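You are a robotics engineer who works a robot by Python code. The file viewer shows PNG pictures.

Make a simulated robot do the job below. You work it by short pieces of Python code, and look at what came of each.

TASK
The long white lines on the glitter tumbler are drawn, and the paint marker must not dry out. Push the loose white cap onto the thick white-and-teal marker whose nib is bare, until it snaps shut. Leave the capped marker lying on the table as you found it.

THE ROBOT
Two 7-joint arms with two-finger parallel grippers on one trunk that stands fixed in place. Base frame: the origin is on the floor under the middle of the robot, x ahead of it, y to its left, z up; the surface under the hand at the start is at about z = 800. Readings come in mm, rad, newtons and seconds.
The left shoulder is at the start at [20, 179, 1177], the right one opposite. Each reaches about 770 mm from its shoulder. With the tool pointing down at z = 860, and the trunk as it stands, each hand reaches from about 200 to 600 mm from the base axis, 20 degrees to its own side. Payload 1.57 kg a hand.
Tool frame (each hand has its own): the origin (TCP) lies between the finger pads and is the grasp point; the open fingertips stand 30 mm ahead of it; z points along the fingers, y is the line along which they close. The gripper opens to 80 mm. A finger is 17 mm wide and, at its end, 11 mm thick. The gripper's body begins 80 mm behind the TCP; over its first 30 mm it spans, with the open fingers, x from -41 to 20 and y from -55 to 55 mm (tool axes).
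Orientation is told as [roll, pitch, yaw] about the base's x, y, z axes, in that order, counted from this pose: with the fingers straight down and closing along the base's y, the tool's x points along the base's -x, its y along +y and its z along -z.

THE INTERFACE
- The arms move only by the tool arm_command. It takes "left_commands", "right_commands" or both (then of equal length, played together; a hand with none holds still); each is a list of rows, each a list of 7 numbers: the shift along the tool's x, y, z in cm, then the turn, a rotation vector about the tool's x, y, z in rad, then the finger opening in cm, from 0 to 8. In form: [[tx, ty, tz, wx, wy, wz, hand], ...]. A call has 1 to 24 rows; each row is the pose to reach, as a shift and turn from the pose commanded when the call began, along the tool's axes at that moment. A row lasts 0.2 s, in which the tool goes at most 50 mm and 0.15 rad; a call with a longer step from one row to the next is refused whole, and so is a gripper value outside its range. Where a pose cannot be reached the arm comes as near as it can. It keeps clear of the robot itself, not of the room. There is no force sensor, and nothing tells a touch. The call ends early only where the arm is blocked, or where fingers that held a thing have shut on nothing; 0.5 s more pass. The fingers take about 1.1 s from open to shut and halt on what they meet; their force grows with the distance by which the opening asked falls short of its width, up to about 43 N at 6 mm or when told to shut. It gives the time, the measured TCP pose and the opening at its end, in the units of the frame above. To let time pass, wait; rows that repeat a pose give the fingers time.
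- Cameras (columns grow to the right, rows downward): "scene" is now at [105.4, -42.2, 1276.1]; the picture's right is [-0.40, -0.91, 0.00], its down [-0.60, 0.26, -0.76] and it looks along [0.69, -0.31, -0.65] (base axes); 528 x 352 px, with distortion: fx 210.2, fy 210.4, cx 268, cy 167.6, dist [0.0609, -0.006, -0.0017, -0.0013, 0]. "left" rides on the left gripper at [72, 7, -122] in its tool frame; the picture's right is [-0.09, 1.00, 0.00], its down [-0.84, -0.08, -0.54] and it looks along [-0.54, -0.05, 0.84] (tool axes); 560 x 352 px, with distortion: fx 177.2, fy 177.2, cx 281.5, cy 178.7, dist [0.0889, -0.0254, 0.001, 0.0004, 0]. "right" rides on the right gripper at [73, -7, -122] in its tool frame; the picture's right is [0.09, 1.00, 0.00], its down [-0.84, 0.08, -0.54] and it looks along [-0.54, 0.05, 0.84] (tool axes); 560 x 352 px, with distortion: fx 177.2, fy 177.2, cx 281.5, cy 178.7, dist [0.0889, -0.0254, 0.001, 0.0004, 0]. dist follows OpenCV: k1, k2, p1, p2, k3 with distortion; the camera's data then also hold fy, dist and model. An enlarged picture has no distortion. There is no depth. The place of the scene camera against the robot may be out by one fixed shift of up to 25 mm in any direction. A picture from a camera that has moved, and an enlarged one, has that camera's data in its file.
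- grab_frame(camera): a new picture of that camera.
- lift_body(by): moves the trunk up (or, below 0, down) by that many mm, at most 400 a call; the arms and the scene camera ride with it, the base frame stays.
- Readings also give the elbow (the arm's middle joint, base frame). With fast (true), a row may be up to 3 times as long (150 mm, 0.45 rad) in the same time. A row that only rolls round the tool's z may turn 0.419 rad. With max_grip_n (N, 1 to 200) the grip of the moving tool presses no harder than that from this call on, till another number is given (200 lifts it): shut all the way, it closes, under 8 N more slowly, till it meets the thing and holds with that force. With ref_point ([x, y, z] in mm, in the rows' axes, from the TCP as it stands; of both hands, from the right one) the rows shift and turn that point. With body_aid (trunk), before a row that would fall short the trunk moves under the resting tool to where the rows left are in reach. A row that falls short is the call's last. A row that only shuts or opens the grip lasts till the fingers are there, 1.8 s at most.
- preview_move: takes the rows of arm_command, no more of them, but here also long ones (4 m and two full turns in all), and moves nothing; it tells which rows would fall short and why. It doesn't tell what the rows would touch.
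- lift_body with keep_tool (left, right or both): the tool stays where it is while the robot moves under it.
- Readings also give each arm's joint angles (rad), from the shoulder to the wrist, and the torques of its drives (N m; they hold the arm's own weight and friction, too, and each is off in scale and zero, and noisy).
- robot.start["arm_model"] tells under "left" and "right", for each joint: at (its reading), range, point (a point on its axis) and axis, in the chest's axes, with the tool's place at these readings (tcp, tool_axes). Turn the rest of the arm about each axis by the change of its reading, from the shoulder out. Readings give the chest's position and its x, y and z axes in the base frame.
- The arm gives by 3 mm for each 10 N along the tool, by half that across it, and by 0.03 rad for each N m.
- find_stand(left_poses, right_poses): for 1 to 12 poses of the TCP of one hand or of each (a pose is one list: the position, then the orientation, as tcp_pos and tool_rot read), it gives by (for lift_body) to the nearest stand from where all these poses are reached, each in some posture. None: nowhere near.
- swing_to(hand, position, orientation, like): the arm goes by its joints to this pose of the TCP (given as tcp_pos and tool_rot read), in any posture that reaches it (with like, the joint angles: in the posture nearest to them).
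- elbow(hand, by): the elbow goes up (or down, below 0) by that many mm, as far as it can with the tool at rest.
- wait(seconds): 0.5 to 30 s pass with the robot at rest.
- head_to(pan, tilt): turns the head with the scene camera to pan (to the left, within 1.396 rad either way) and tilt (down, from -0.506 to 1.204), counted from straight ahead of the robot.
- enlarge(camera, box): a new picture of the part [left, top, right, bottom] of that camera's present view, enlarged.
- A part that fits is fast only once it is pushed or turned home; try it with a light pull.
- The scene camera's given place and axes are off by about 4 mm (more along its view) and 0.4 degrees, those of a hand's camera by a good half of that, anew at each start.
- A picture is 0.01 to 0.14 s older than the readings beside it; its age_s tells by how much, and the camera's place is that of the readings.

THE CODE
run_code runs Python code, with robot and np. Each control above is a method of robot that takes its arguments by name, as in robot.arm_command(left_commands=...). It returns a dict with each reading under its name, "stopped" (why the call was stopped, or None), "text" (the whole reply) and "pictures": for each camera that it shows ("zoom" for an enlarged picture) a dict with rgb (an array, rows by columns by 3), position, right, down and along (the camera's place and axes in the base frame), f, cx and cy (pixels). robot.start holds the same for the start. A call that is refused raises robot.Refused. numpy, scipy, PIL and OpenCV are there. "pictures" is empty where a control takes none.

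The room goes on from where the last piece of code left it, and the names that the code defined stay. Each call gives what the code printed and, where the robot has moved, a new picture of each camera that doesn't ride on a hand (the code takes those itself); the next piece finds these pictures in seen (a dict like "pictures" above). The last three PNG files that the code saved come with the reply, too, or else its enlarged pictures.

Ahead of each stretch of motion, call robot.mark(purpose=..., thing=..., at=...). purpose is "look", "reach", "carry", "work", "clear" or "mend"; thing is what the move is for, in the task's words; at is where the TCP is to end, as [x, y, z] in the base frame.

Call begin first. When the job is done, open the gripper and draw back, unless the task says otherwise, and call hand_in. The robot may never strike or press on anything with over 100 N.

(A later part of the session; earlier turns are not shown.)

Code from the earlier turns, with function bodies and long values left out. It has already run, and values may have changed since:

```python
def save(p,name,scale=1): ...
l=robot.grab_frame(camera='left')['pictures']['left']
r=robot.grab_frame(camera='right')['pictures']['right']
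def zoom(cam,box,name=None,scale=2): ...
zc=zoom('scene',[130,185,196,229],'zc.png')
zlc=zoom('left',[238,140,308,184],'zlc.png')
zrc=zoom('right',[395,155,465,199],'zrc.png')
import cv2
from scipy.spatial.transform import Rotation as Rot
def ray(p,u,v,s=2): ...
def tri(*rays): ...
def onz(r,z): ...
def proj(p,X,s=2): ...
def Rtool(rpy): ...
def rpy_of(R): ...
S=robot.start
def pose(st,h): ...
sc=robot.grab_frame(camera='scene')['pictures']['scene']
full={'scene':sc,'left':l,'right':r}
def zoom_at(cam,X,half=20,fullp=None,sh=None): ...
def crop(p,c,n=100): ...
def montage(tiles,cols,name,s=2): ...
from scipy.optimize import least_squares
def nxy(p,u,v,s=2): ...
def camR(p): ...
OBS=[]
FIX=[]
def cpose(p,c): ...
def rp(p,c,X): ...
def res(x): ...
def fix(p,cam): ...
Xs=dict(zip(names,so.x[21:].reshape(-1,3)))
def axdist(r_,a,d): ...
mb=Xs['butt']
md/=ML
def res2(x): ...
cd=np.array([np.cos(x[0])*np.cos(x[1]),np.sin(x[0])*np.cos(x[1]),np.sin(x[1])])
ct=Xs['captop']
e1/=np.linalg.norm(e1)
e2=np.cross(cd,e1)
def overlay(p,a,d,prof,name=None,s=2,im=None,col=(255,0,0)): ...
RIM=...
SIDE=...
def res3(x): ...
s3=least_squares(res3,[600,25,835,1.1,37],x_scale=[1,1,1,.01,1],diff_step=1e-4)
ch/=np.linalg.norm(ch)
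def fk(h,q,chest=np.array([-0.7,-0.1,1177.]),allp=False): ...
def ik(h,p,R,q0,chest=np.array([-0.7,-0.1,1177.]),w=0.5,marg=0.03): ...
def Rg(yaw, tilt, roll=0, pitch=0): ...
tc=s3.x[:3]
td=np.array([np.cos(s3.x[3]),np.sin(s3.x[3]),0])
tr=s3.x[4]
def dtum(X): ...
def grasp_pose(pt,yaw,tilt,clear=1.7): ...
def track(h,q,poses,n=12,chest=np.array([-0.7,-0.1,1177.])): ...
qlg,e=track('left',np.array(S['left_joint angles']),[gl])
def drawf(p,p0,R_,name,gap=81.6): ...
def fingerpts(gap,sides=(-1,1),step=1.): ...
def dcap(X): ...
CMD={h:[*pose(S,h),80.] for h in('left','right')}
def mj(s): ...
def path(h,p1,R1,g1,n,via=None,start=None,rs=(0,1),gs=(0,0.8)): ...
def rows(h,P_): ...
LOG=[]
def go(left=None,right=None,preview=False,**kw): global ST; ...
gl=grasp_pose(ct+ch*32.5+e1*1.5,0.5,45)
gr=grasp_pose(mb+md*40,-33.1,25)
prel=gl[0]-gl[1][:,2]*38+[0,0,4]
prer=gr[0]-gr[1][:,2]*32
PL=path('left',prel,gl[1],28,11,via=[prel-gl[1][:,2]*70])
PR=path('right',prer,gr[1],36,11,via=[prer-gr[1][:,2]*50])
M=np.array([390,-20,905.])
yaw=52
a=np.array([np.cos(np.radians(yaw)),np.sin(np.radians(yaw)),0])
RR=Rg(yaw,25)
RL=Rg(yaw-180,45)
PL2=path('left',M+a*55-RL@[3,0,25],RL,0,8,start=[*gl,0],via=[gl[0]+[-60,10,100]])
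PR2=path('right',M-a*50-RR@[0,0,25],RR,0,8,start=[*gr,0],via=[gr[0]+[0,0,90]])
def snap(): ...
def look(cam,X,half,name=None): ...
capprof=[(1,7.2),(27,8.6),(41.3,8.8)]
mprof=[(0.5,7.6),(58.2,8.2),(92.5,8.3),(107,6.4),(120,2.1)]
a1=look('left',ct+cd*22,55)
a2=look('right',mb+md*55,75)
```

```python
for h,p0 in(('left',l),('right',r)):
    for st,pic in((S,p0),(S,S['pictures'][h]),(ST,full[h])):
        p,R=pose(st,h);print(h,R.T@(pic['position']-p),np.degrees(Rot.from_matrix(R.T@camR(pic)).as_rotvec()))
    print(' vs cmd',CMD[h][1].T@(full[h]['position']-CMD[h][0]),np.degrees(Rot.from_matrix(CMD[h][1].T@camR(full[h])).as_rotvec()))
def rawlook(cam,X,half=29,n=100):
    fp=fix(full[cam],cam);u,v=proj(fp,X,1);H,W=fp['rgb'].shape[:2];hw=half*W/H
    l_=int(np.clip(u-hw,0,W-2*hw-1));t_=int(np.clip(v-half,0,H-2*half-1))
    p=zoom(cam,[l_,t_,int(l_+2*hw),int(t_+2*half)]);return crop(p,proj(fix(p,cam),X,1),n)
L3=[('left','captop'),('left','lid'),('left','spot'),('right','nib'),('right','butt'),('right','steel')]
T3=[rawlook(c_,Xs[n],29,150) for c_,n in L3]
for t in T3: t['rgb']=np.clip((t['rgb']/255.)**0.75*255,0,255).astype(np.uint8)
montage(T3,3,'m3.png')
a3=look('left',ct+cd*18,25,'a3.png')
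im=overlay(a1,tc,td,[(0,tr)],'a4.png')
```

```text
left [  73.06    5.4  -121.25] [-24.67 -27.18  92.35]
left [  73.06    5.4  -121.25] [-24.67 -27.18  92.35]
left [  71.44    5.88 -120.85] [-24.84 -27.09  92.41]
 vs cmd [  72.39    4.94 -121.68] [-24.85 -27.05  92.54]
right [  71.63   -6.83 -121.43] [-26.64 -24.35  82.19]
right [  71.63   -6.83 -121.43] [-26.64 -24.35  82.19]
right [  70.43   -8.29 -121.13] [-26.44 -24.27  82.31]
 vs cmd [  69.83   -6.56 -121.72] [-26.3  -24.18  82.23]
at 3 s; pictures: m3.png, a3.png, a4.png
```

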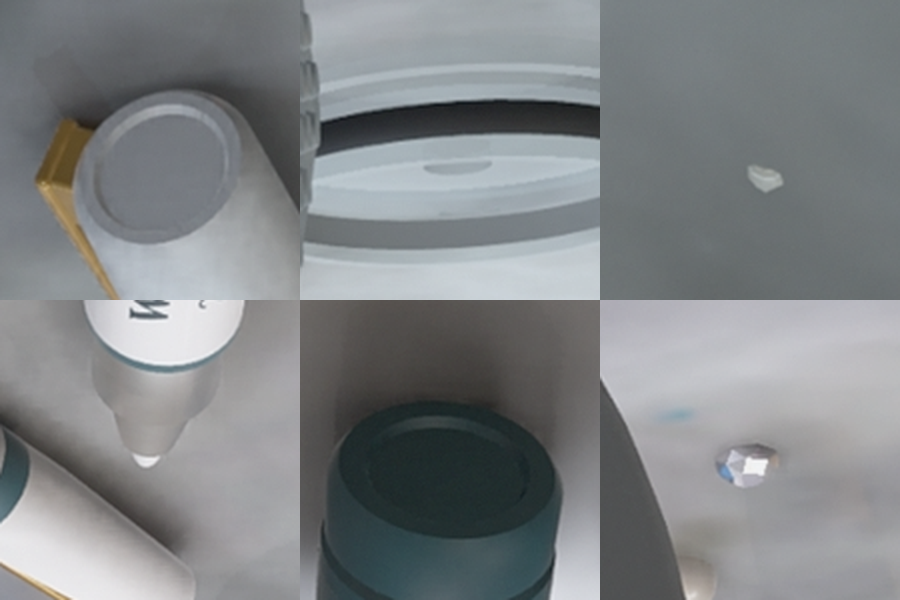

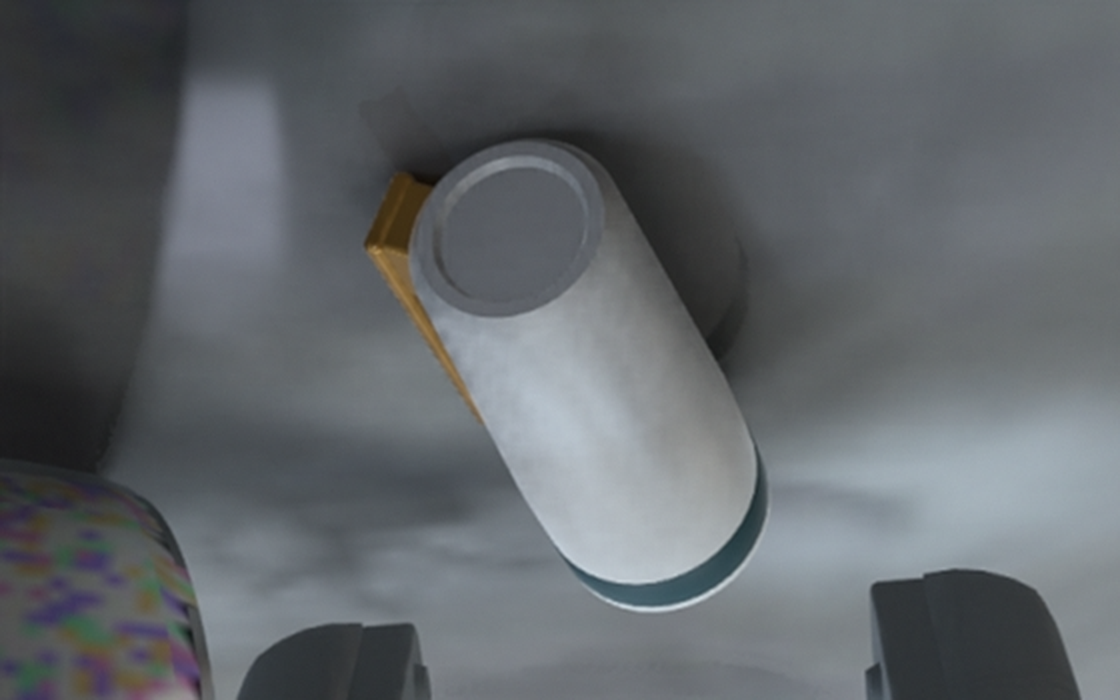

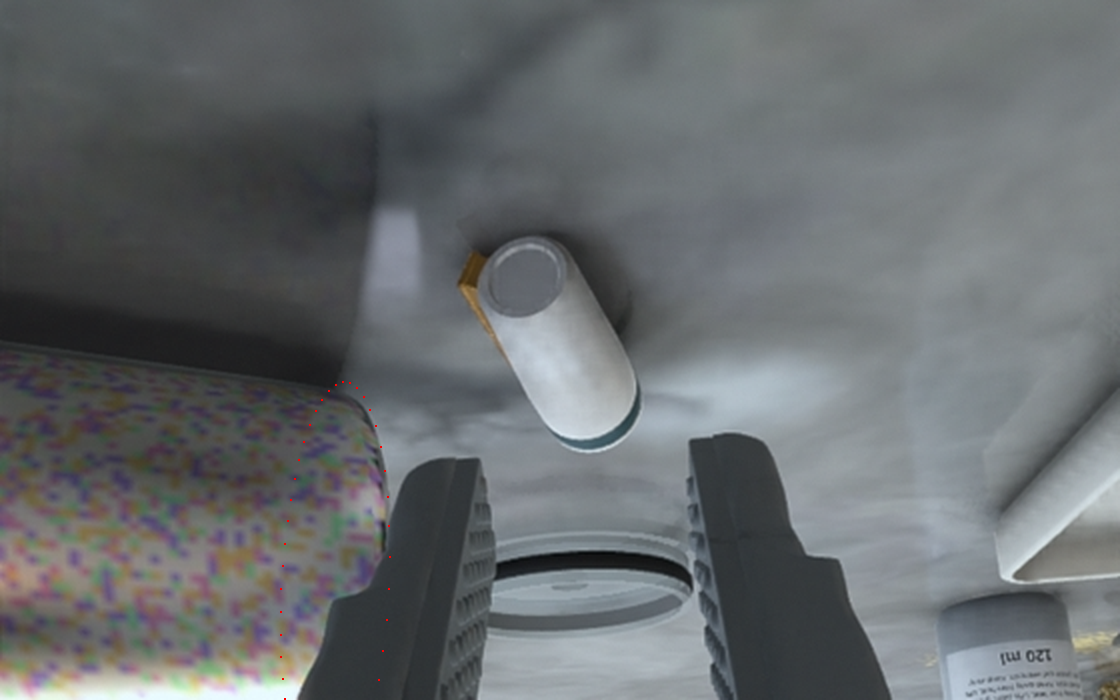

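```python
HS=('left','right')
EP=[dict(st=S,cam={'left':l,'right':r,'scene':sc},cmd={h:pose(S,h) for h in HS}),
    dict(st=ST,cam=dict(full),cmd={h:tuple(CMD[h][:2]) for h in HS})]
O=[(0,c_,n,xy,0.001) for c_,p,n,xy in OBS]
for i,(u,v) in enumerate([(162,167),(459,165),(765,180),(146,466),(447,470),(747,465)]):
    O.append((1,L3[i][0],L3[i][1],nxy(T3[i],u-300*(i%3),v-300*(i//3)),0.002 if i in(1,2) else 0.001))
FO=[]
for k,(c_,p,(p0,R_),sx,sy,xy) in enumerate(FIX):
    FO.append((0,c_,'left' if p0[1]>0 else 'right',sx,sy,xy,'g0'))
for h,p,sy,u,v in [('left',a1,-1,478,458),('left',a1,1,690,439),('right',a2,-1,468,333),('right',a2,1,668,351)]:
    FO.append((1,h,h,1,sy,nxy(p,u,v),'g1'+h))
GAP={'g0':80,'g1left':28,'g1right':36}
PT={n:(None,Xs[n]) for n in Xs}   # name -> (frame hand or None, guess)
MN={h:(np.array(v,float),pose(S,h)[1].T@camR(p)) for h,v,p in(('left',[72,7,-122],l),('right',[73,-7,-122],r))}
def rv(w): return cv2.Rodrigues(np.asarray(w,float))[0]
def lg(R): return np.array([R[2,1]-R[1,2],R[0,2]-R[2,0],R[1,0]-R[0,1]])/2
EXTRA=[];XV={}
def bundle(verbose=True):
    V={'scene':np.zeros(6),'g':np.array([8.3,0.8,30.])}
    for h in HS:
        V['m'+h]=np.zeros(6);V['n'+h]=np.zeros(6);V['c'+h]=np.zeros(6)
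        for e in range(len(EP)): V['t%d'%e+h]=np.zeros(6)
    for n in PT: V['p'+n]=np.array(PT[n][1],float)
    for n in GAP: V[n]=np.array([float(GAP[n])])
    V.update(XV)
    keys=list(V);ix={};k=0
    for n in keys: ix[n]=slice(k,k+len(V[n]));k+=len(V[n])
    rd={(e,h):pose(E_['st'],h) for e,E_ in enumerate(EP) for h in HS}
    cr={(e,h):(E_['cam'][h]['position'],camR(E_['cam'][h])) for e,E_ in enumerate(EP) for h in HS+('scene',)}
    def unpack(x):
        W={n:x[ix[n]] for n in keys};tool={};cam={};mount={}
        for h in HS: mount[h]=(MN[h][0]+W['m'+h][:3],rv(W['m'+h][3:])@MN[h][1])
        for e in range(len(EP)):
            for h in HS:
                w=W['t%d'%e+h];p,R=rd[e,h];p=p+w[:3];R=rv(w[3:])@R;tool[e,h]=(p,R)
                cam[e,h]=(p+R@mount[h][0],R@mount[h][1])
            dz=EP[e]['st']['chest position'][2]-1177.0
            cam[e,'scene']=(cr[0,'scene'][0]+W['scene'][:3]+[0,0,dz if abs(dz)>1 else 0],rv(W['scene'][3:])@cr[0,'scene'][1])
        return W,tool,cam,mount
    def f(x):
        W,tool,cam,mount=unpack(x);r_=[]
        def pj(e,c_,X):
            o,R=cam[e,c_];q=R.T@(X-o);return q[:2]/q[2]
        for e,c_,n,xy,s in O:
            X=W['p'+n]
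            if PT[n][0]: p,R=tool[e,PT[n][0]];X=p+R@X
            r_.append((pj(e,c_,X)-xy)/s)
        for e,c_,h,sx,sy,xy,gn in FO:
            p,R=tool[e,h];g=W['g'];r_.append((pj(e,c_,p+R@[sx*g[0],sy*(W[gn][0]/2+g[1]),g[2]])-xy)/0.002)
        for fn in EXTRA: r_.append(fn(W,tool,cam))
        for n in GAP: r_.append((W[n]-GAP[n])/0.5)
        r_.append((W['g']-[8.4,0.8,30])/0.3);r_.append(W['scene']/[14,14,14,.006,.006,.006])
        for h in HS:
            n_=W['n'+h];r_.append(n_/[.9,.9,.9,.01,.01,.01]);r_.append((W['m'+h]-n_)/[1.8,1.8,1.8,.004,.004,.004])
            c_=W['c'+h];r_.append(c_/[1,1,1,.003,.003,.003]);Rc=rv(c_[3:]);p00=EP[0]['cmd'][h][0]
            for e in range(len(EP)):
                p,R=tool[e,h];r_.append(W['t%d'%e+h]/[.5,.5,.5,.0017,.0017,.0017])
                r_.append((p+R@(MN[h][0]+n_[:3])-cr[e,h][0])/.6);r_.append(lg(R@rv(n_[3:])@MN[h][1]@cr[e,h][1].T)/.0017)
                pc,Rc_=EP[e]['cmd'][h];k_=EP[e].get('load',1)
                r_.append((p-(p00+Rc@(pc-p00)+c_[:3]))/.5/k_);r_.append(lg(R@(Rc@Rc_).T)/.003/k_)
        return np.concatenate(r_)
    s=least_squares(f,np.concatenate([V[n] for n in keys]),x_scale='jac',max_nfev=25)
    global BW,BT,BC,BM
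    BW,BT,BC,BM=unpack(s.x);sd=np.sqrt(np.diag(np.linalg.pinv(s.jac.T@s.jac)))
    if verbose:
        print('cost',s.cost*2,len(s.fun)-len(s.x),'max',np.abs(s.fun).max(),np.abs(s.fun).argmax())
        for n in keys:
            if n[0] in 'pmcx' or n.startswith('t%d'%(len(EP)-1)): print(n,BW[n][:3],BW[n][3:]*57.3,'sd',sd[ix[n]][:3])
    return s
bundle();print(BW['g'])
for h in HS: print(h,'true-cmd',BT[1,h][0]-CMD[h][0],57.3*lg(BT[1,h][1]@CMD[h][1].T))
def fx(p,cam,e=None):
    o,R=BC[len(EP)-1 if e is None else e,cam];q=dict(p);q['position']=o;q['right'],q['down'],q['along']=R.T;return q
```

```text
cost 42.49151794784746 117 max 1.932213984795392 193
mleft [ 0.55 -0.25  1.69] [0.08 0.03 0.14] sd [0.42 0.35 0.72]
cleft [-0.44 -0.48  0.11] [-0.01  0.02 -0.02] sd [0.45 0.46 0.43]
t1left [0.59 0.08 0.32] [ 0.01 -0.01  0.04] sd [0.37 0.34 0.36]
mright [-1.82  2.37  2.79] [ 0.09 -0.01 -0.37] sd [0.44 0.4  0.71]
cright [0.45 0.32 0.12] [0.02 0.02 0.  ] sd [0.44 0.44 0.43]
t1right [-0.39 -0.97 -0.32] [ 0.05  0.06 -0.04] sd [0.35 0.34 0.35]
pnib [ 545.29 -277.97  808.58] [] sd [0.72 0.56 0.67]
pcaptop [550.89  65.51 806.8 ] [] sd [0.82 0.37 0.64]
ppearl [ 638.3  -218.6   801.85] [] sd [0.91 0.59 0.87]
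psteel [ 609.43 -200.99  800.93] [] sd [0.82 0.48 0.67]
plid [714.67  59.99 807.47] [] sd [1.09 0.56 0.8 ]
pspot [500.17  22.19 799.58] [] sd [0.69 0.38 0.7 ]
pbutt [ 440.53 -209.89  808.28] [] sd [0.58 0.41 0.76]
[ 8.16  0.9  29.97]
left true-cmd [-0.67 -0.87  0.16] [0.13 0.01 0.  ]
right true-cmd [0.62 0.4  0.18] [0.04 0.23 0.01]
at 3 s; pictures: none, as the robot has not moved
```

```python
TZ=799.9
ct=BW['pcaptop'].copy();mb=BW['pbutt'].copy();md=BW['pnib']-mb;ML=np.linalg.norm(md);md/=ML;print(ML,np.degrees(np.arctan2(md[1],md[0])))
zcF,zlcF,zrcF,a3F=fx(zc,'scene',0),fx(zlc,'left',0),fx(zrc,'right',0),fx(a3,'left',1)
E=[(zcF,[(404,345),(433,415),(466,484),(508,300),(530,355)]),(zlcF,[(530,230),(568,330),(607,432),(499,472),(478,412),(436,262)]),(zrcF,[(697,250),(664,360),(626,478),(484,412)]),
 (a3F,[(612,180),(668,275),(720,365),(752,435),(560,553),(525,500),(486,428),(420,305)])]
RM=[(a3F,[(600,596),(655,611),(710,595),(752,555)]),(zlcF,[(530,509),(570,503),(605,482)]),(zcF,[(410,285),(465,264),(492,271)])]
def circd(r_,c,d,rad):
    o,e=r_;u=np.cross([0,0,1],d);u/=np.linalg.norm(u);v=np.cross(d,u);th=np.linspace(0,2*np.pi,1440)
    X=c+rad*(np.outer(np.cos(th),u)+np.outer(np.sin(th),v));m=np.linalg.norm(np.cross(X-o,e),axis=1).min()
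    Y=o+e*((c-o)@d)/(e@d);return m*np.sign(np.linalg.norm(Y-c)-rad)
def res2(x):
    d=np.array([np.cos(x[0])*np.cos(x[1]),np.sin(x[0])*np.cos(x[1]),np.sin(x[1])]);r_=[]
    for p,L in E:
        for u,v in L:
            t,di=axdist(ray(p,u,v),ct,d); r_.append(abs(di)-np.interp(t,[0,22,40],x[2:5]))
    for p,L in RM:
        for u,v in L: r_.append(circd(ray(p,u,v),ct+d*x[5],d,x[4]-0.1))
    return r_
s2=least_squares(res2,[0.18,0.04,7,8.3,8.9,41.3]);x=s2.x;print(np.degrees(x[:2]),x[2:],s2.fun)
cd=np.array([np.cos(x[0])*np.cos(x[1]),np.sin(x[0])*np.cos(x[1]),np.sin(x[1])]);CR=x[2:5].copy();CL=x[5]
e1=np.cross([0,0,1],cd);e1/=np.linalg.norm(e1);e2=np.cross(cd,e1);ch=np.cross(e1,[0,0,1])
for nm,rr in {'cliptop':[ray(zcF,578,444),ray(zlcF,417,256),ray(zrcF,538,236),ray(a3F,366,246)],'clipend':[ray(zcF,538,342),ray(zlcF,470,404),ray(zrcF,485,395)]}.items():
    X,e=tri(*rr);print(nm,X,e,np.array([cd,e1,e2])@(X-ct))
RIM=[(fx(p,c_,0),L) for (p,L),c_ in zip(RIM,('scene','left','right'))]+[(fx(a1,'left',1),[(355,398),(374,432),(384,490),(386,530)])]
SIDE=[(fx(p,c_,0),L) for (p,L),c_ in zip(SIDE,('scene','left','right'))]+[(fx(a1,'left',1),[(10,343),(250,377)])]
s3=least_squares(res3,s3.x,x_scale=[1,1,1,.01,1],diff_step=1e-4);print(s3.x,s3.fun)
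tc=s3.x[:3];td=np.array([np.cos(s3.x[3]),np.sin(s3.x[3]),0]);tr=s3.x[4]
for t0 in (32.5,33.5):
  for yw in (0.5,-2):
    for off in (1,1.5,2):
        p,R=grasp_pose(ct+ch*t0+e1*off,yw,45,2.0)
        print(t0,yw,off,'tumbler',[round(dtum(p+(CMD['left'][0]-p)*s+fingerpts(28)@R.T).min(),1) for s in (0,.2,.4)],'cap',[round(min(dcap(p+(CMD['left'][0]-p)*s+fingerpts(28,(k,))@R.T).min() for s in np.linspace(0,1,21)),1) for k in(-1,1)])
```

```text
124.93164354801893 -33.01629964376652
[10.4   3.19] [ 7.23  8.57  8.72 41.94] [ 0.05 -0.09 -0.11 -0.08  0.07 -0.13 -0.46  0.01  0.18  0.25 -0.01  0.15
  0.02  0.38 -0.29 -0.08 -0.02  0.17  0.19  0.    0.13 -0.01  0.27 -0.16
 -0.17 -0.21 -0.18  0.25  0.25 -0.06 -0.08 -0.06 -0.05]
cliptop [554.57  55.62 804.92] [0.3, 0.2, 0.2, 0.1] [  1.73 -10.39  -1.98]
clipend [579.07  60.23 806.45] [0.3, 0.2, 0.2] [ 26.71 -10.27  -1.84]
[603.62  22.11 836.74   1.04  37.  ] [ 0.2   0.18  0.16  0.01  0.57  0.14  0.66  0.5   0.82  1.52  0.07  0.1
  0.35  0.18  0.43  0.38  0.54  0.56  0.9   1.18  0.47  0.47 -0.04  0.93
  0.46 -0.2   0.3   0.02 -0.03 -0.97  0.4   0.37]
32.5 0.5 1 tumbler [np.float64(1.5), np.float64(2.6), np.float64(3.6)] cap [np.float64(1.7), np.float64(4.5)]
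32.5 0.5 1.5 tumbler [np.float64(2.0), np.float64(3.0), np.float64(3.9)] cap [np.float64(1.3), np.float64(5.0)]
32.5 0.5 2 tumbler [np.float64(2.5), np.float64(3.4), np.float64(4.2)] cap [np.float64(0.8), np.float64(5.5)]
32.5 -2 1 tumbler [np.float64(2.2), np.float64(2.9), np.float64(3.6)] cap [np.float64(1.5), np.float64(4.2)]
32.5 -2 1.5 tumbler [np.float64(2.7), np.float64(3.3), np.float64(3.9)] cap [np.float64(1.0), np.float64(4.7)]
32.5 -2 2 tumbler [np.float64(3.2), np.float64(3.7), np.float64(4.2)] cap [np.float64(0.5), np.float64(5.2)]
33.5 0.5 1 tumbler [np.float64(1.5), np.float64(2.5), np.float64(3.7)] cap [np.float64(1.7), np.float64(4.8)]
33.5 0.5 1.5 tumbler [np.float64(2.0), np.float64(2.9), np.float64(4.0)] cap [np.float64(1.3), np.float64(5.2)]
33.5 0.5 2 tumbler [np.float64(2.5), np.float64(3.3), np.float64(4.3)] cap [np.float64(0.8), np.float64(5.7)]
33.5 -2 1 tumbler [np.float64(2.2), np.float64(2.9), np.float64(3.7)] cap [np.float64(1.5), np.float64(4.5)]
33.5 -2 1.5 tumbler [np.float64(2.7), np.float64(3.3), np.float64(4.0)] cap [np.float64(1.0), np.float64(4.9)]
33.5 -2 2 tumbler [np.float64(3.2), np.float64(3.7), np.float64(4.3)] cap [np.float64(0.5), np.float64(5.4)]
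at 3 s; pictures: none, as the robot has not moved
```

```python
CO={'left':np.array([-0.55,-0.7,0.1]),'right':np.array([0.5,0.35,0.15])}  # true minus commanded
gl=grasp_pose(ct+ch*33.1+e1*0.1,-0.5,45,1.8)
gr=grasp_pose(mb+md*40,-33.0,25,1.8)
robot.mark(purpose='reach',thing='loose white cap (left hand) and thick bare-nib marker (right hand)',at=[float(v) for v in gl[0]])
go(path('left',gl[0]-CO['left'],gl[1],24.9,5,gs=(0,0.01)),path('right',gr[0]-CO['right'],gr[1],28,5))
snap()
b1=look('left',ct+cd*30,45,'b1.png');b2=look('right',mb+md*50,60,'b2.png')
```

```text
stopped None
t: 4.1
left_tcp_pos: [566.9, 72.0, 828.7]
left_tool_rot: [0.002, -0.785, -0.009]
left_finger_gap: 24.6
left_joint angles: [1.091, 0.454, -1.543, 1.442, 0.375, -1.023, 1.337]
left_joint torques: [14.44, 0.51, 3.82, 0.82, -0.43, 0.07, -0.05]
left_elbow: [263.8, 281.9, 1048.5]
right_tcp_pos: [467.9, -228.3, 832.0]
right_tool_rot: [-0.002, -0.442, -0.577]
right_finger_gap: 28.5
right_joint angles: [0.997, 0.813, -1.323, 1.74, -2.428, 1.433, -1.607]
right_joint torques: [11.38, 2.42, 3.94, 0.92, -0.4, 0.03, 0.04]
right_elbow: [210.9, -371.7, 1064.4]
left joints allow a turn about the tool's z of: [5.061, -2.793]
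right joints allow a turn about the tool's z of: [5.061, -1.571]
trunk travel left (down, up): [-230.0, 340.0]
chest position: [-0.7, -0.1, 1176.9]
chest axes: [[1.0, 0.0, 0.0], [0.0, 1.0, 0.0], [0.0, 0.0, 1.0]]
head pan, tilt: [-0.417, 0.712]
left err [-1.73 -0.41  0.02] [0.08 0.02 0.07]
right err [-1.35  0.93 -0.25] [-0.26 -0.22 -0.11]
at 4 s; pictures: scene, b1.png, b2.png
```

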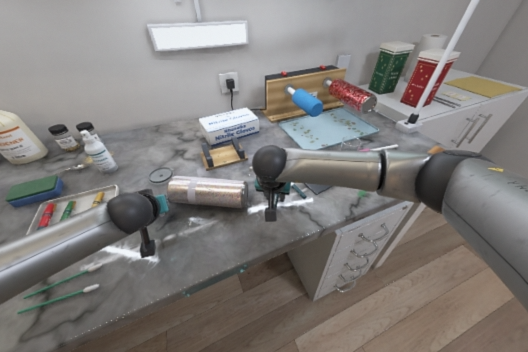

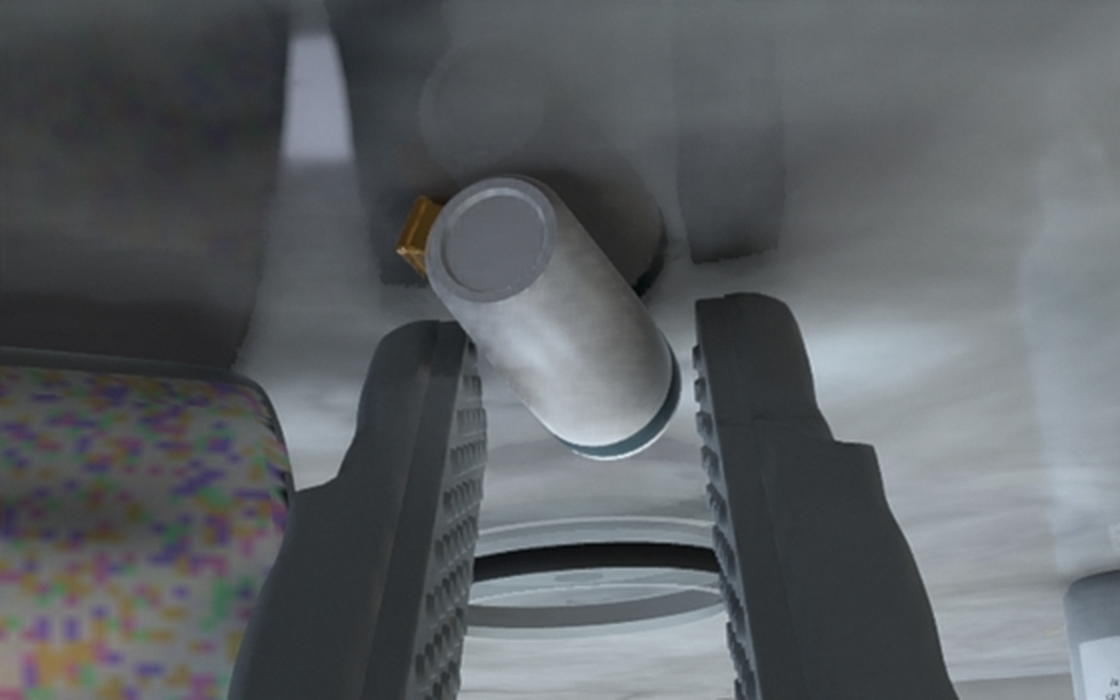

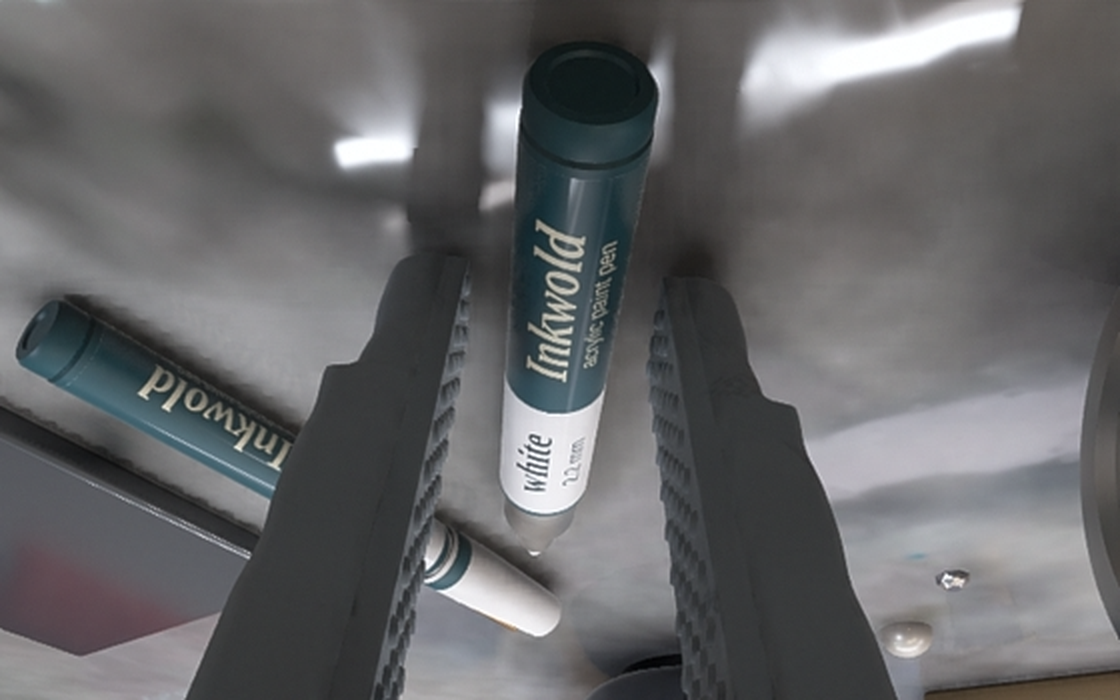

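```python
EP.append(dict(st=ST,cam=dict(full),cmd={h:tuple(CMD[h][:2]) for h in HS}))
O+=[(2,'left','captop',nxy(b1,491,240),0.001),(2,'right','butt',nxy(b2,590,83),0.001),(2,'right','nib',nxy(b2,535,555),0.001),(2,'right','steel',nxy(b2,953,579),0.001),(2,'left','lid',nxy(b1,580,577),0.002)]
FO+=[(2,'left','left',1,1,nxy(b1,697,300),'g2left'),(2,'right','right',1,-1,nxy(b2,469,258),'g2right'),(2,'right','right',1,1,nxy(b2,664,277),'g2right')]
GAP.update(g2left=24.8,g2right=28.3)
robot.mark(purpose='reach',thing='loose white cap (left hand) and thick bare-nib marker (right hand)',at=[float(v) for v in gl[0]])
go([[*CMD['left'][:2],0]],[[*CMD['right'][:2],0]],max_grip_n=32)
snap()
c1=look('left',ct+cd*30,45,'c1.png');c2=look('right',mb+md*50,60,'c2.png')
```

```text
stopped None
t: 5.5
left_tcp_pos: [566.9, 72.3, 828.8]
left_tool_rot: [0.002, -0.785, -0.009]
left_finger_gap: 16.3
left_joint angles: [1.089, 0.454, -1.543, 1.442, 0.375, -1.023, 1.337]
left_joint torques: [14.51, 0.13, 3.94, 0.79, -0.44, -0.01, -0.02]
left_elbow: [262.0, 280.9, 1053.6]
right_tcp_pos: [470.3, -228.8, 832.6]
right_tool_rot: [-0.002, -0.442, -0.577]
right_finger_gap: 15.3
right_joint angles: [0.997, 0.81, -1.323, 1.735, -2.428, 1.431, -1.609]
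right_joint torques: [10.96, 2.12, 3.92, 0.87, -0.43, 0.06, 0.06]
right_elbow: [210.2, -371.4, 1061.6]
left joints allow a turn about the tool's z of: [5.061, -2.793]
right joints allow a turn about the tool's z of: [5.061, -1.571]
trunk travel left (down, up): [-230.0, 340.0]
chest position: [-0.7, -0.1, 1176.9]
chest axes: [[1.0, 0.0, 0.0], [0.0, 1.0, 0.0], [0.0, 0.0, 1.0]]
head pan, tilt: [-0.417, 0.712]
left err [-1.73 -0.11  0.12] [0.08 0.02 0.07]
right err [1.05 0.43 0.35] [-0.26 -0.22 -0.11]
at 6 s; pictures: scene, c1.png, c2.png
```

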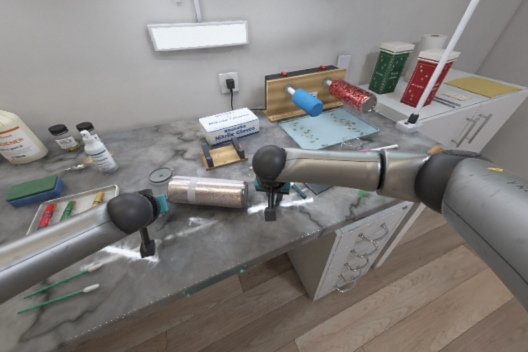

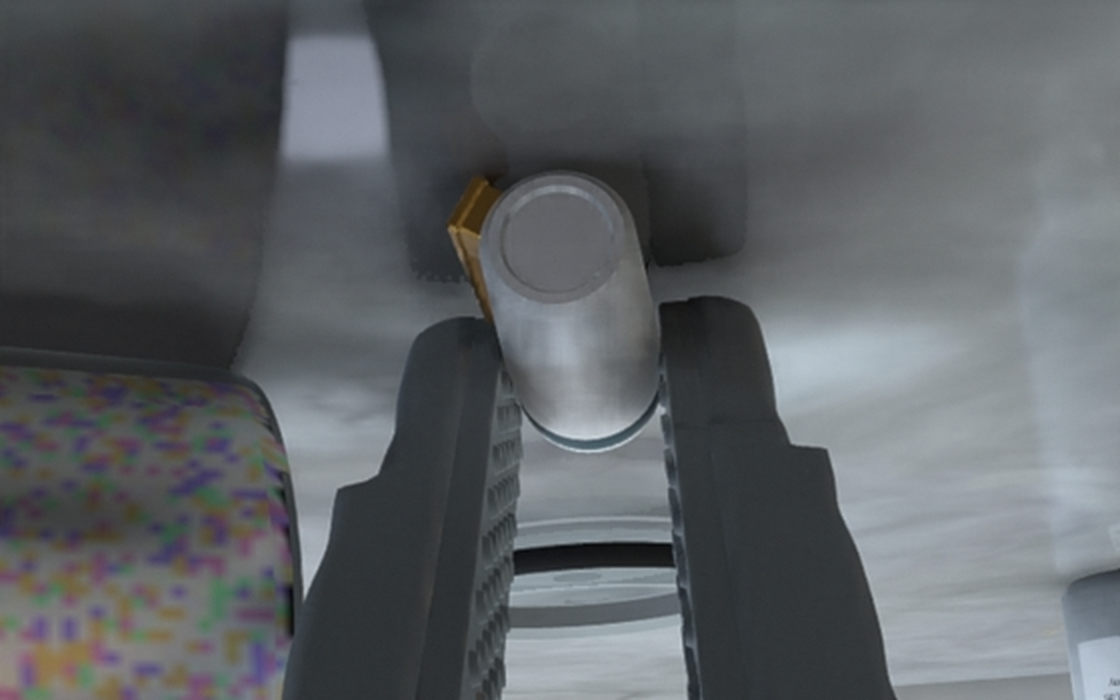

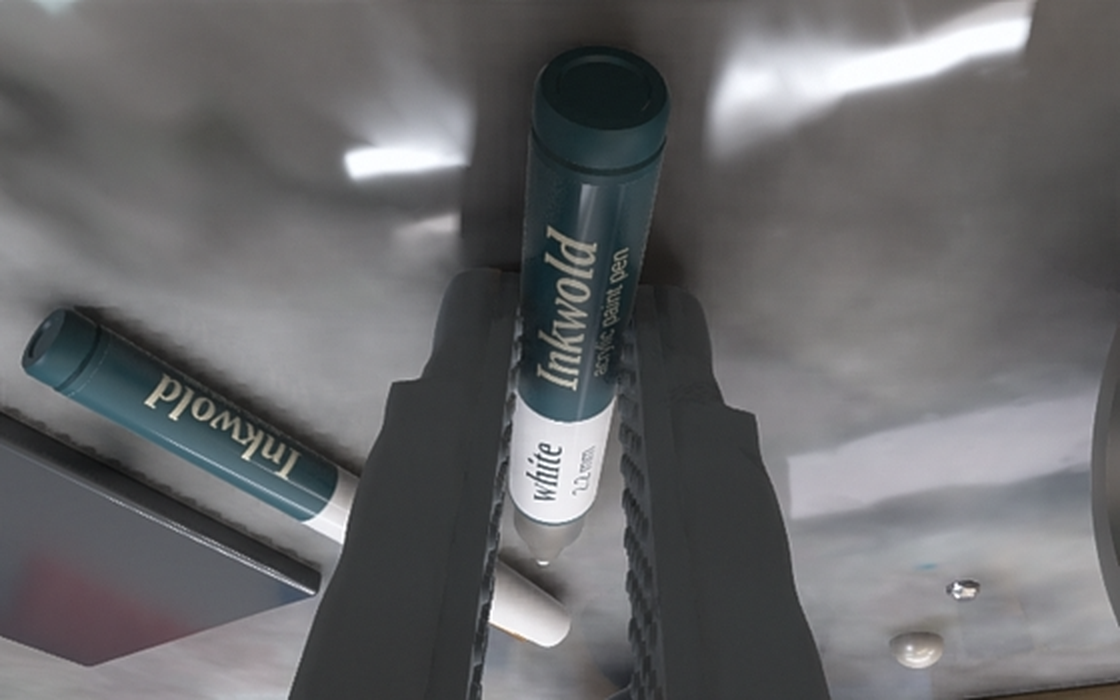

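```python
bundle()
pL,RLt=BT[2,'left'];pR,RRt=BT[2,'right']
GRASP_R=[CMD['right'][0].copy(),CMD['right'][1].copy()];GRASP_R_TRUE=(pR.copy(),RRt.copy())
mb=BW['pbutt'].copy();md=BW['pnib']-mb;ML=np.linalg.norm(md);md/=ML;mb0,md0=mb.copy(),md.copy()
mbT=RRt.T@(mb-pR);mdT=RRt.T@md;print('marker in tool',mbT,mdT,ML)
c1F=fx(c1,'left',2)
ctn=onz(ray(c1F,553,238),807);o,d_=ray(c1F,553,238);ctn=o+d_*(BW['pcaptop'][0]-0.6-o[0])/d_[0];print(ctn)
con=BW['pcaptop']+cd*CL;coT=RLt.T@(con-pL);coT[1]=0;ctT=RLt.T@(ctn-pL);cdT=(coT-ctT)/np.linalg.norm(coT-ctT);print('cap in tool',ctT,coT,cdT)
mbT[1]=0;mdT[1]=0
def align(R,vT,v):
    a_=R@vT;w=np.cross(a_,v);s=np.linalg.norm(w)
    return rv(w/s*np.arctan2(s,a_@v))@R if s>1e-9 else R
M=np.array([382,-25,903.]);yaw=53;a=np.array([np.cos(np.radians(yaw)),np.sin(np.radians(yaw)),0])
RR=align(Rg(yaw,25),mdT,a);RL=align(Rg(yaw-180,45),cdT,-a)
pRm=M-a*95-RR@mbT;pLm=M+a*(30+10)-RL@coT
n=19
PL2=path('left',pLm-CO['left'],RL,0,n,via=[CMD['left'][0]+[-45,18,80],pLm+a*70+[0,0,10]],rs=(0.08,1));PR2=path('right',pRm-CO['right'],RR,0,n,via=[CMD['right'][0]+[-15,0,115],pRm+[0,-50,5]],rs=(0.12,1))
def steps(h,P_):
    Q=[CMD[h]]+P_;return round(max(np.linalg.norm(Q[i+1][0]-Q[i][0]) for i in range(len(P_))),1),round(max(Rot.from_matrix(Q[i+1][1]@Q[i][1].T).magnitude() for i in range(len(P_))),3)
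print(steps('left',PL2),steps('right',PR2))
def mj(s,a=0.22):
    v=1/(1-a)
    return v*s*s/(2*a) if s<a else (1-v*(1-s)**2/(2*a) if s>1-a else v*(s-a/2))
n=22
PL2=path('left',pLm-CO['left'],RL,0,n,via=[CMD['left'][0]+[-45,18,80],pLm+a*70+[0,0,10]],rs=(0.09,1));PR2=path('right',pRm-CO['right'],RR,0,n,via=[CMD['right'][0]+[-15,0,115],pRm+[0,-50,5]],rs=(0.12,1))
print(steps('left',PL2),steps('right',PR2))
for (p,R,_),(p2,R2,_) in zip(PL2,PR2):
    capP=p+np.array([ctT+cdT*t for t in np.linspace(0,42,8)])@R.T;mP=p2+np.array([mbT+mdT*t for t in np.linspace(0,125,20)])@R2.T
    print(p,round(dtum(p+fingerpts(16.3)@R.T).min(),1),round(dtum(capP).min()-9,1),'|',p2,round(dtum(mP).min()-8.3,1),round(dtum(p2+fingerpts(15)@R2.T).min(),1),'| nib-cap',round(np.linalg.norm(capP[-1]-mP[-1]),1))
go(PL2+[[PL2[-1][0]-a*55,RL,0]],PR2+[PR2[-1]],preview=True);
```

```text
cost 62.52505339289681 157 max 1.9071622223459865 229
mleft [ 0.53 -0.2   1.53] [0.1  0.06 0.16] sd [0.39 0.32 0.67]
cleft [-0.72 -0.49  0.1 ] [ 0.01  0.06 -0.01] sd [0.4  0.42 0.37]
t2left [ 0.34 -0.07 -0.07] [-0.02 -0.02 -0.09] sd [0.35 0.29 0.31]
mright [-1.83  2.41  2.61] [ 0.12  0.02 -0.36] sd [0.4  0.35 0.66]
cright [-0.01  0.52  0.05] [-0.02  0.01 -0.02] sd [0.39 0.4  0.36]
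t2right [ 0.88 -0.22  0.14] [ 0.05  0.05 -0.01] sd [0.31 0.29 0.31]
pnib [ 544.96 -277.89  808.57] [] sd [0.66 0.49 0.55]
pcaptop [550.52  65.58 806.75] [] sd [0.78 0.3  0.55]
ppearl [ 638.03 -218.56  801.65] [] sd [0.86 0.54 0.81]
psteel [ 609.23 -200.96  800.54] [] sd [0.76 0.41 0.56]
plid [714.44  60.22 807.24] [] sd [1.   0.48 0.62]
pspot [499.79  22.26 799.58] [] sd [0.66 0.34 0.64]
pbutt [ 440.13 -209.93  808.18] [] sd [0.54 0.37 0.71]
marker in tool [41.11 -0.05  7.09] [-0.91  0.    0.42] 124.92727954272527
[549.92  71.41 807.41]
cap in tool [27.25 -0.7   2.77] [-3.47  0.   31.12] [-0.73  0.02  0.68]
(np.float64(15.5), 0.191) (np.float64(21.2), 0.134)
(np.float64(13.8), 0.142) (np.float64(15.8), 0.099)
[567.82  72.74 830.12] 7.7 26.1 | [ 468.97 -229.22  834.31] 70.1 54.1 | nib-cap 354.3
[565.35  73.67 834.37] 9.1 26.0 | [ 468.01 -229.05  840.33] 70.4 54.6 | nib-cap 354.9
[561.18  75.1  841.2 ] 11.3 25.9 | [ 466.02 -228.33  849.81] 70.8 55.4 | nib-cap 354.8
[555.22  76.85 850.28] 13.5 25.8 | [ 462.48 -226.43  861.97] 71.7 56.3 | nib-cap 351.6
[547.38  78.64 861.09] 14.5 25.2 | [ 456.81 -222.61  875.75] 71.3 56.9 | nib-cap 343.9
[538.71  79.99 871.73] 21.3 26.4 | [ 449.45 -216.9   888.47] 67.2 57.0 | nib-cap 331.1
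[529.88  80.7  881.33] 33.6 30.8 | [ 441.03 -209.72  899.13] 60.3 54.8 | nib-cap 313.6
[520.91  80.77 889.92] 46.2 38.3 | [ 431.81 -201.26  907.9 ] 50.5 52.9 | nib-cap 293.4
[511.84  80.15 897.52] 55.9 47.8 | [ 422.01 -191.73  914.95] 39.0 54.5 | nib-cap 271.4
[502.74  78.84 904.15] 62.6 57.9 | [ 411.87 -181.3   920.43] 28.1 60.0 | nib-cap 248.1
[493.62  76.8  909.84] 69.7 67.7 | [ 401.65 -170.18  924.53] 21.9 68.8 | nib-cap 223.8
[484.54  74.02 914.61] 77.1 77.2 | [ 391.58 -158.55  927.4 ] 24.6 78.4 | nib-cap 198.6
[475.53  70.47 918.48] 84.2 86.1 | [ 381.89 -146.6   929.22] 34.6 85.4 | nib-cap 173.0
[466.65  66.13 921.49] 91.0 94.5 | [ 372.83 -134.54  930.14] 47.5 90.3 | nib-cap 147.1
[457.92  60.97 923.65] 97.3 102.4 | [ 364.63 -122.54  930.34] 62.2 96.6 | nib-cap 121.3
[449.4   54.97 924.99] 102.4 109.6 | [ 357.55 -110.81  929.98] 77.7 103.8 | nib-cap 95.9
[441.12  48.12 925.53] 106.9 116.0 | [351.81 -99.53 929.24] 93.2 111.5 | nib-cap 71.1
[433.7   40.97 925.34] 110.8 121.5 | [347.91 -89.65 928.35] 107.6 118.6 | nib-cap 48.4
[428.1   34.86 924.75] 113.5 125.4 | [345.93 -82.42 927.61] 118.6 123.9 | nib-cap 31.3
[424.21  30.2  924.08] 115.3 125.8 | [345.15 -77.57 927.09] 126.0 127.1 | nib-cap 19.7
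[421.93  27.28 923.59] 116.3 125.3 | [344.95 -74.79 926.79] 130.3 128.5 | nib-cap 13.3
[421.18  26.29 923.42] 116.7 125.1 | [344.93 -73.88 926.7 ] 131.7 128.9 | nib-cap 11.3
every row is in reach
at 6 s; pictures: scene
```

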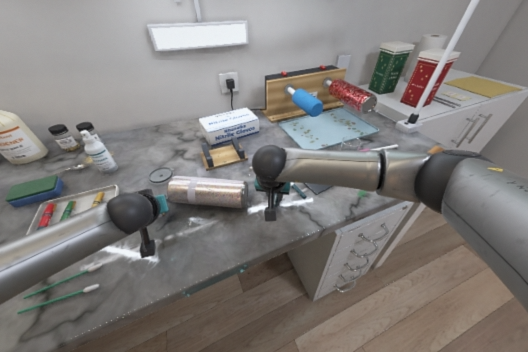

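```python
robot.mark(purpose='carry',thing='white cap to the bare nib of the thick marker',at=[float(v) for v in pLm])
go(PL2,PR2)
snap()
N=M+a*30
d1=look('scene',N,34,'d1.png');d2=look('left',N,40,'d2.png');d3=look('right',N,30,'d3.png')
```

```text
stopped None
t: 10.3
left_tcp_pos: [419.8, 26.1, 924.5]
left_tool_rot: [0.0, -0.748, -2.232]
left_finger_gap: 15.9
left_joint angles: [1.365, 0.473, -1.559, 1.161, 2.19, -1.438, -1.646]
left_joint torques: [15.17, 0.38, 3.9, 0.2, 0.61, -0.05, -0.01]
left_elbow: [284.5, 288.2, 1122.3]
right_tcp_pos: [344.1, -73.5, 925.6]
right_tool_rot: [0.0, -0.438, 0.926]
right_finger_gap: 15.3
right_joint angles: [1.148, 0.942, -1.34, 2.306, -2.005, 1.246, -2.721]
right_joint torques: [9.39, 1.02, 3.51, 0.24, -0.21, -0.32, -0.02]
right_elbow: [198.9, -396.1, 1101.5]
left joints allow a turn about the tool's z of: [1.396, -4.887]
right joints allow a turn about the tool's z of: [6.283, -0.349]
trunk travel left (down, up): [-230.0, 340.0]
chest position: [-0.7, -0.0, 1176.8]
chest axes: [[1.0, 0.0, 0.0], [0.0, 1.0, -0.0001], [0.0, 0.0001, 1.0]]
head pan, tilt: [-0.417, 0.712]
left err [-1.38 -0.19  1.08] [-0.13  0.08  0.07]
right err [-0.83  0.38 -1.1 ] [ 0.01 -0.01  0.06]
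at 10 s; pictures: scene, d1.png, d2.png, d3.png
```

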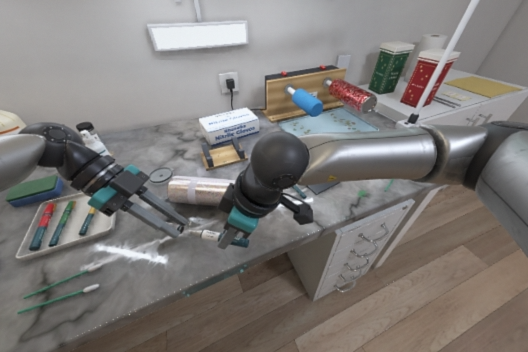

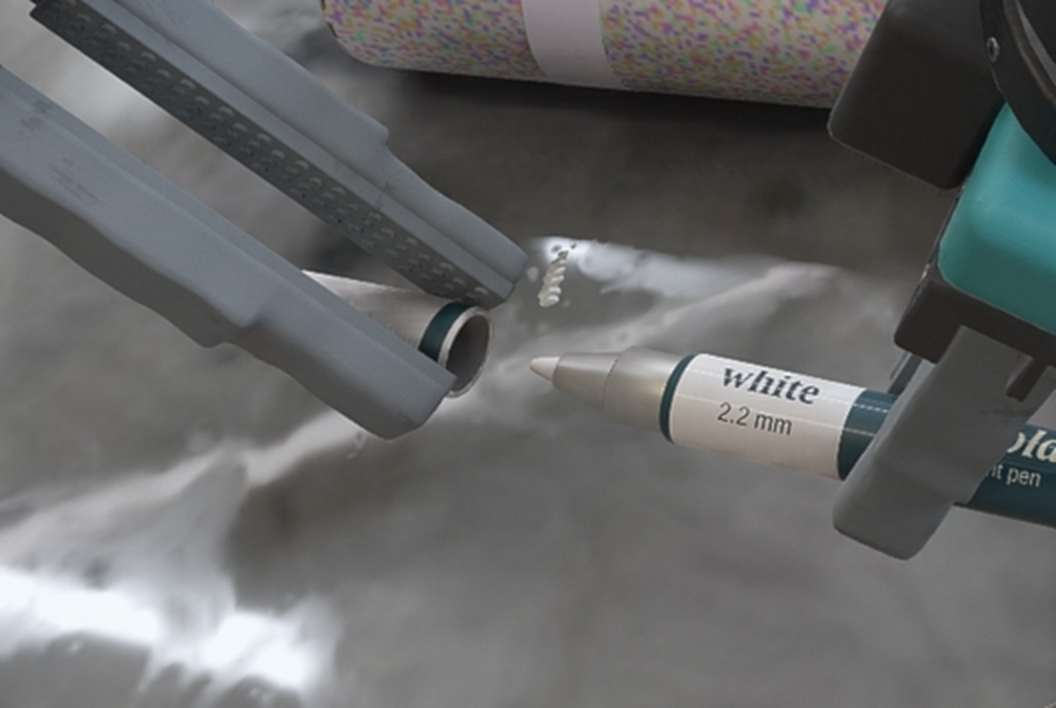

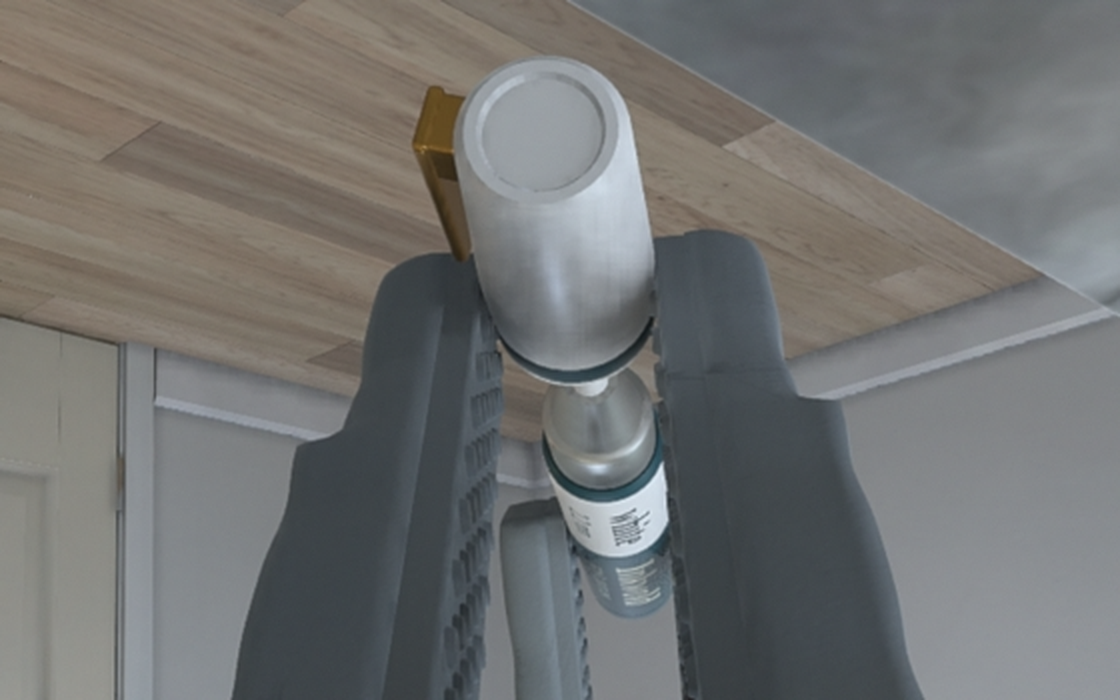

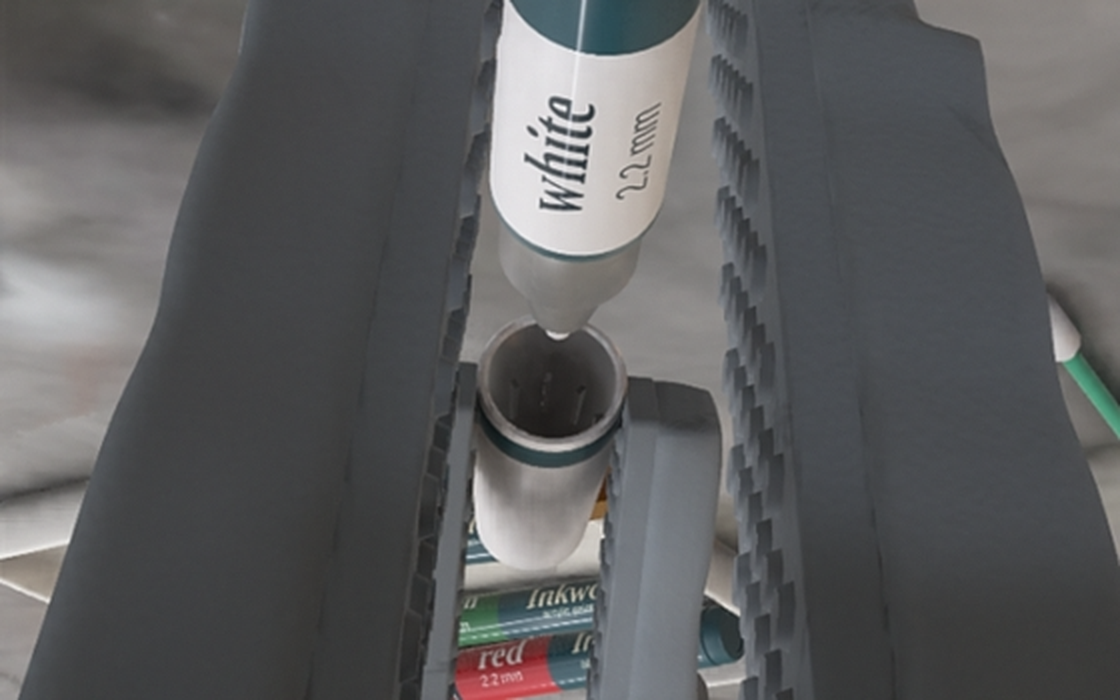

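```python
EP.append(dict(st=ST,cam=dict(full),cmd={h:tuple(CMD[h][:2]) for h in HS}))
def sub(p,x0,y0,w,h,name,s=4):
    q=dict(p);q['rgb']=p['rgb'][y0:y0+h,x0:x0+w];q['cx']=p['cx']-x0;q['cy']=p['cy']-y0;save(q,name,s);return q
e1p=look('scene',N+a*5,22,'e1.png')
e2p=look('right',M-a*40,50,'e2.png')
e3p=look('right',N+a*10,16,'e3.png')
```

```text
at 10 s; pictures: e1.png, e2.png, e3.png
```

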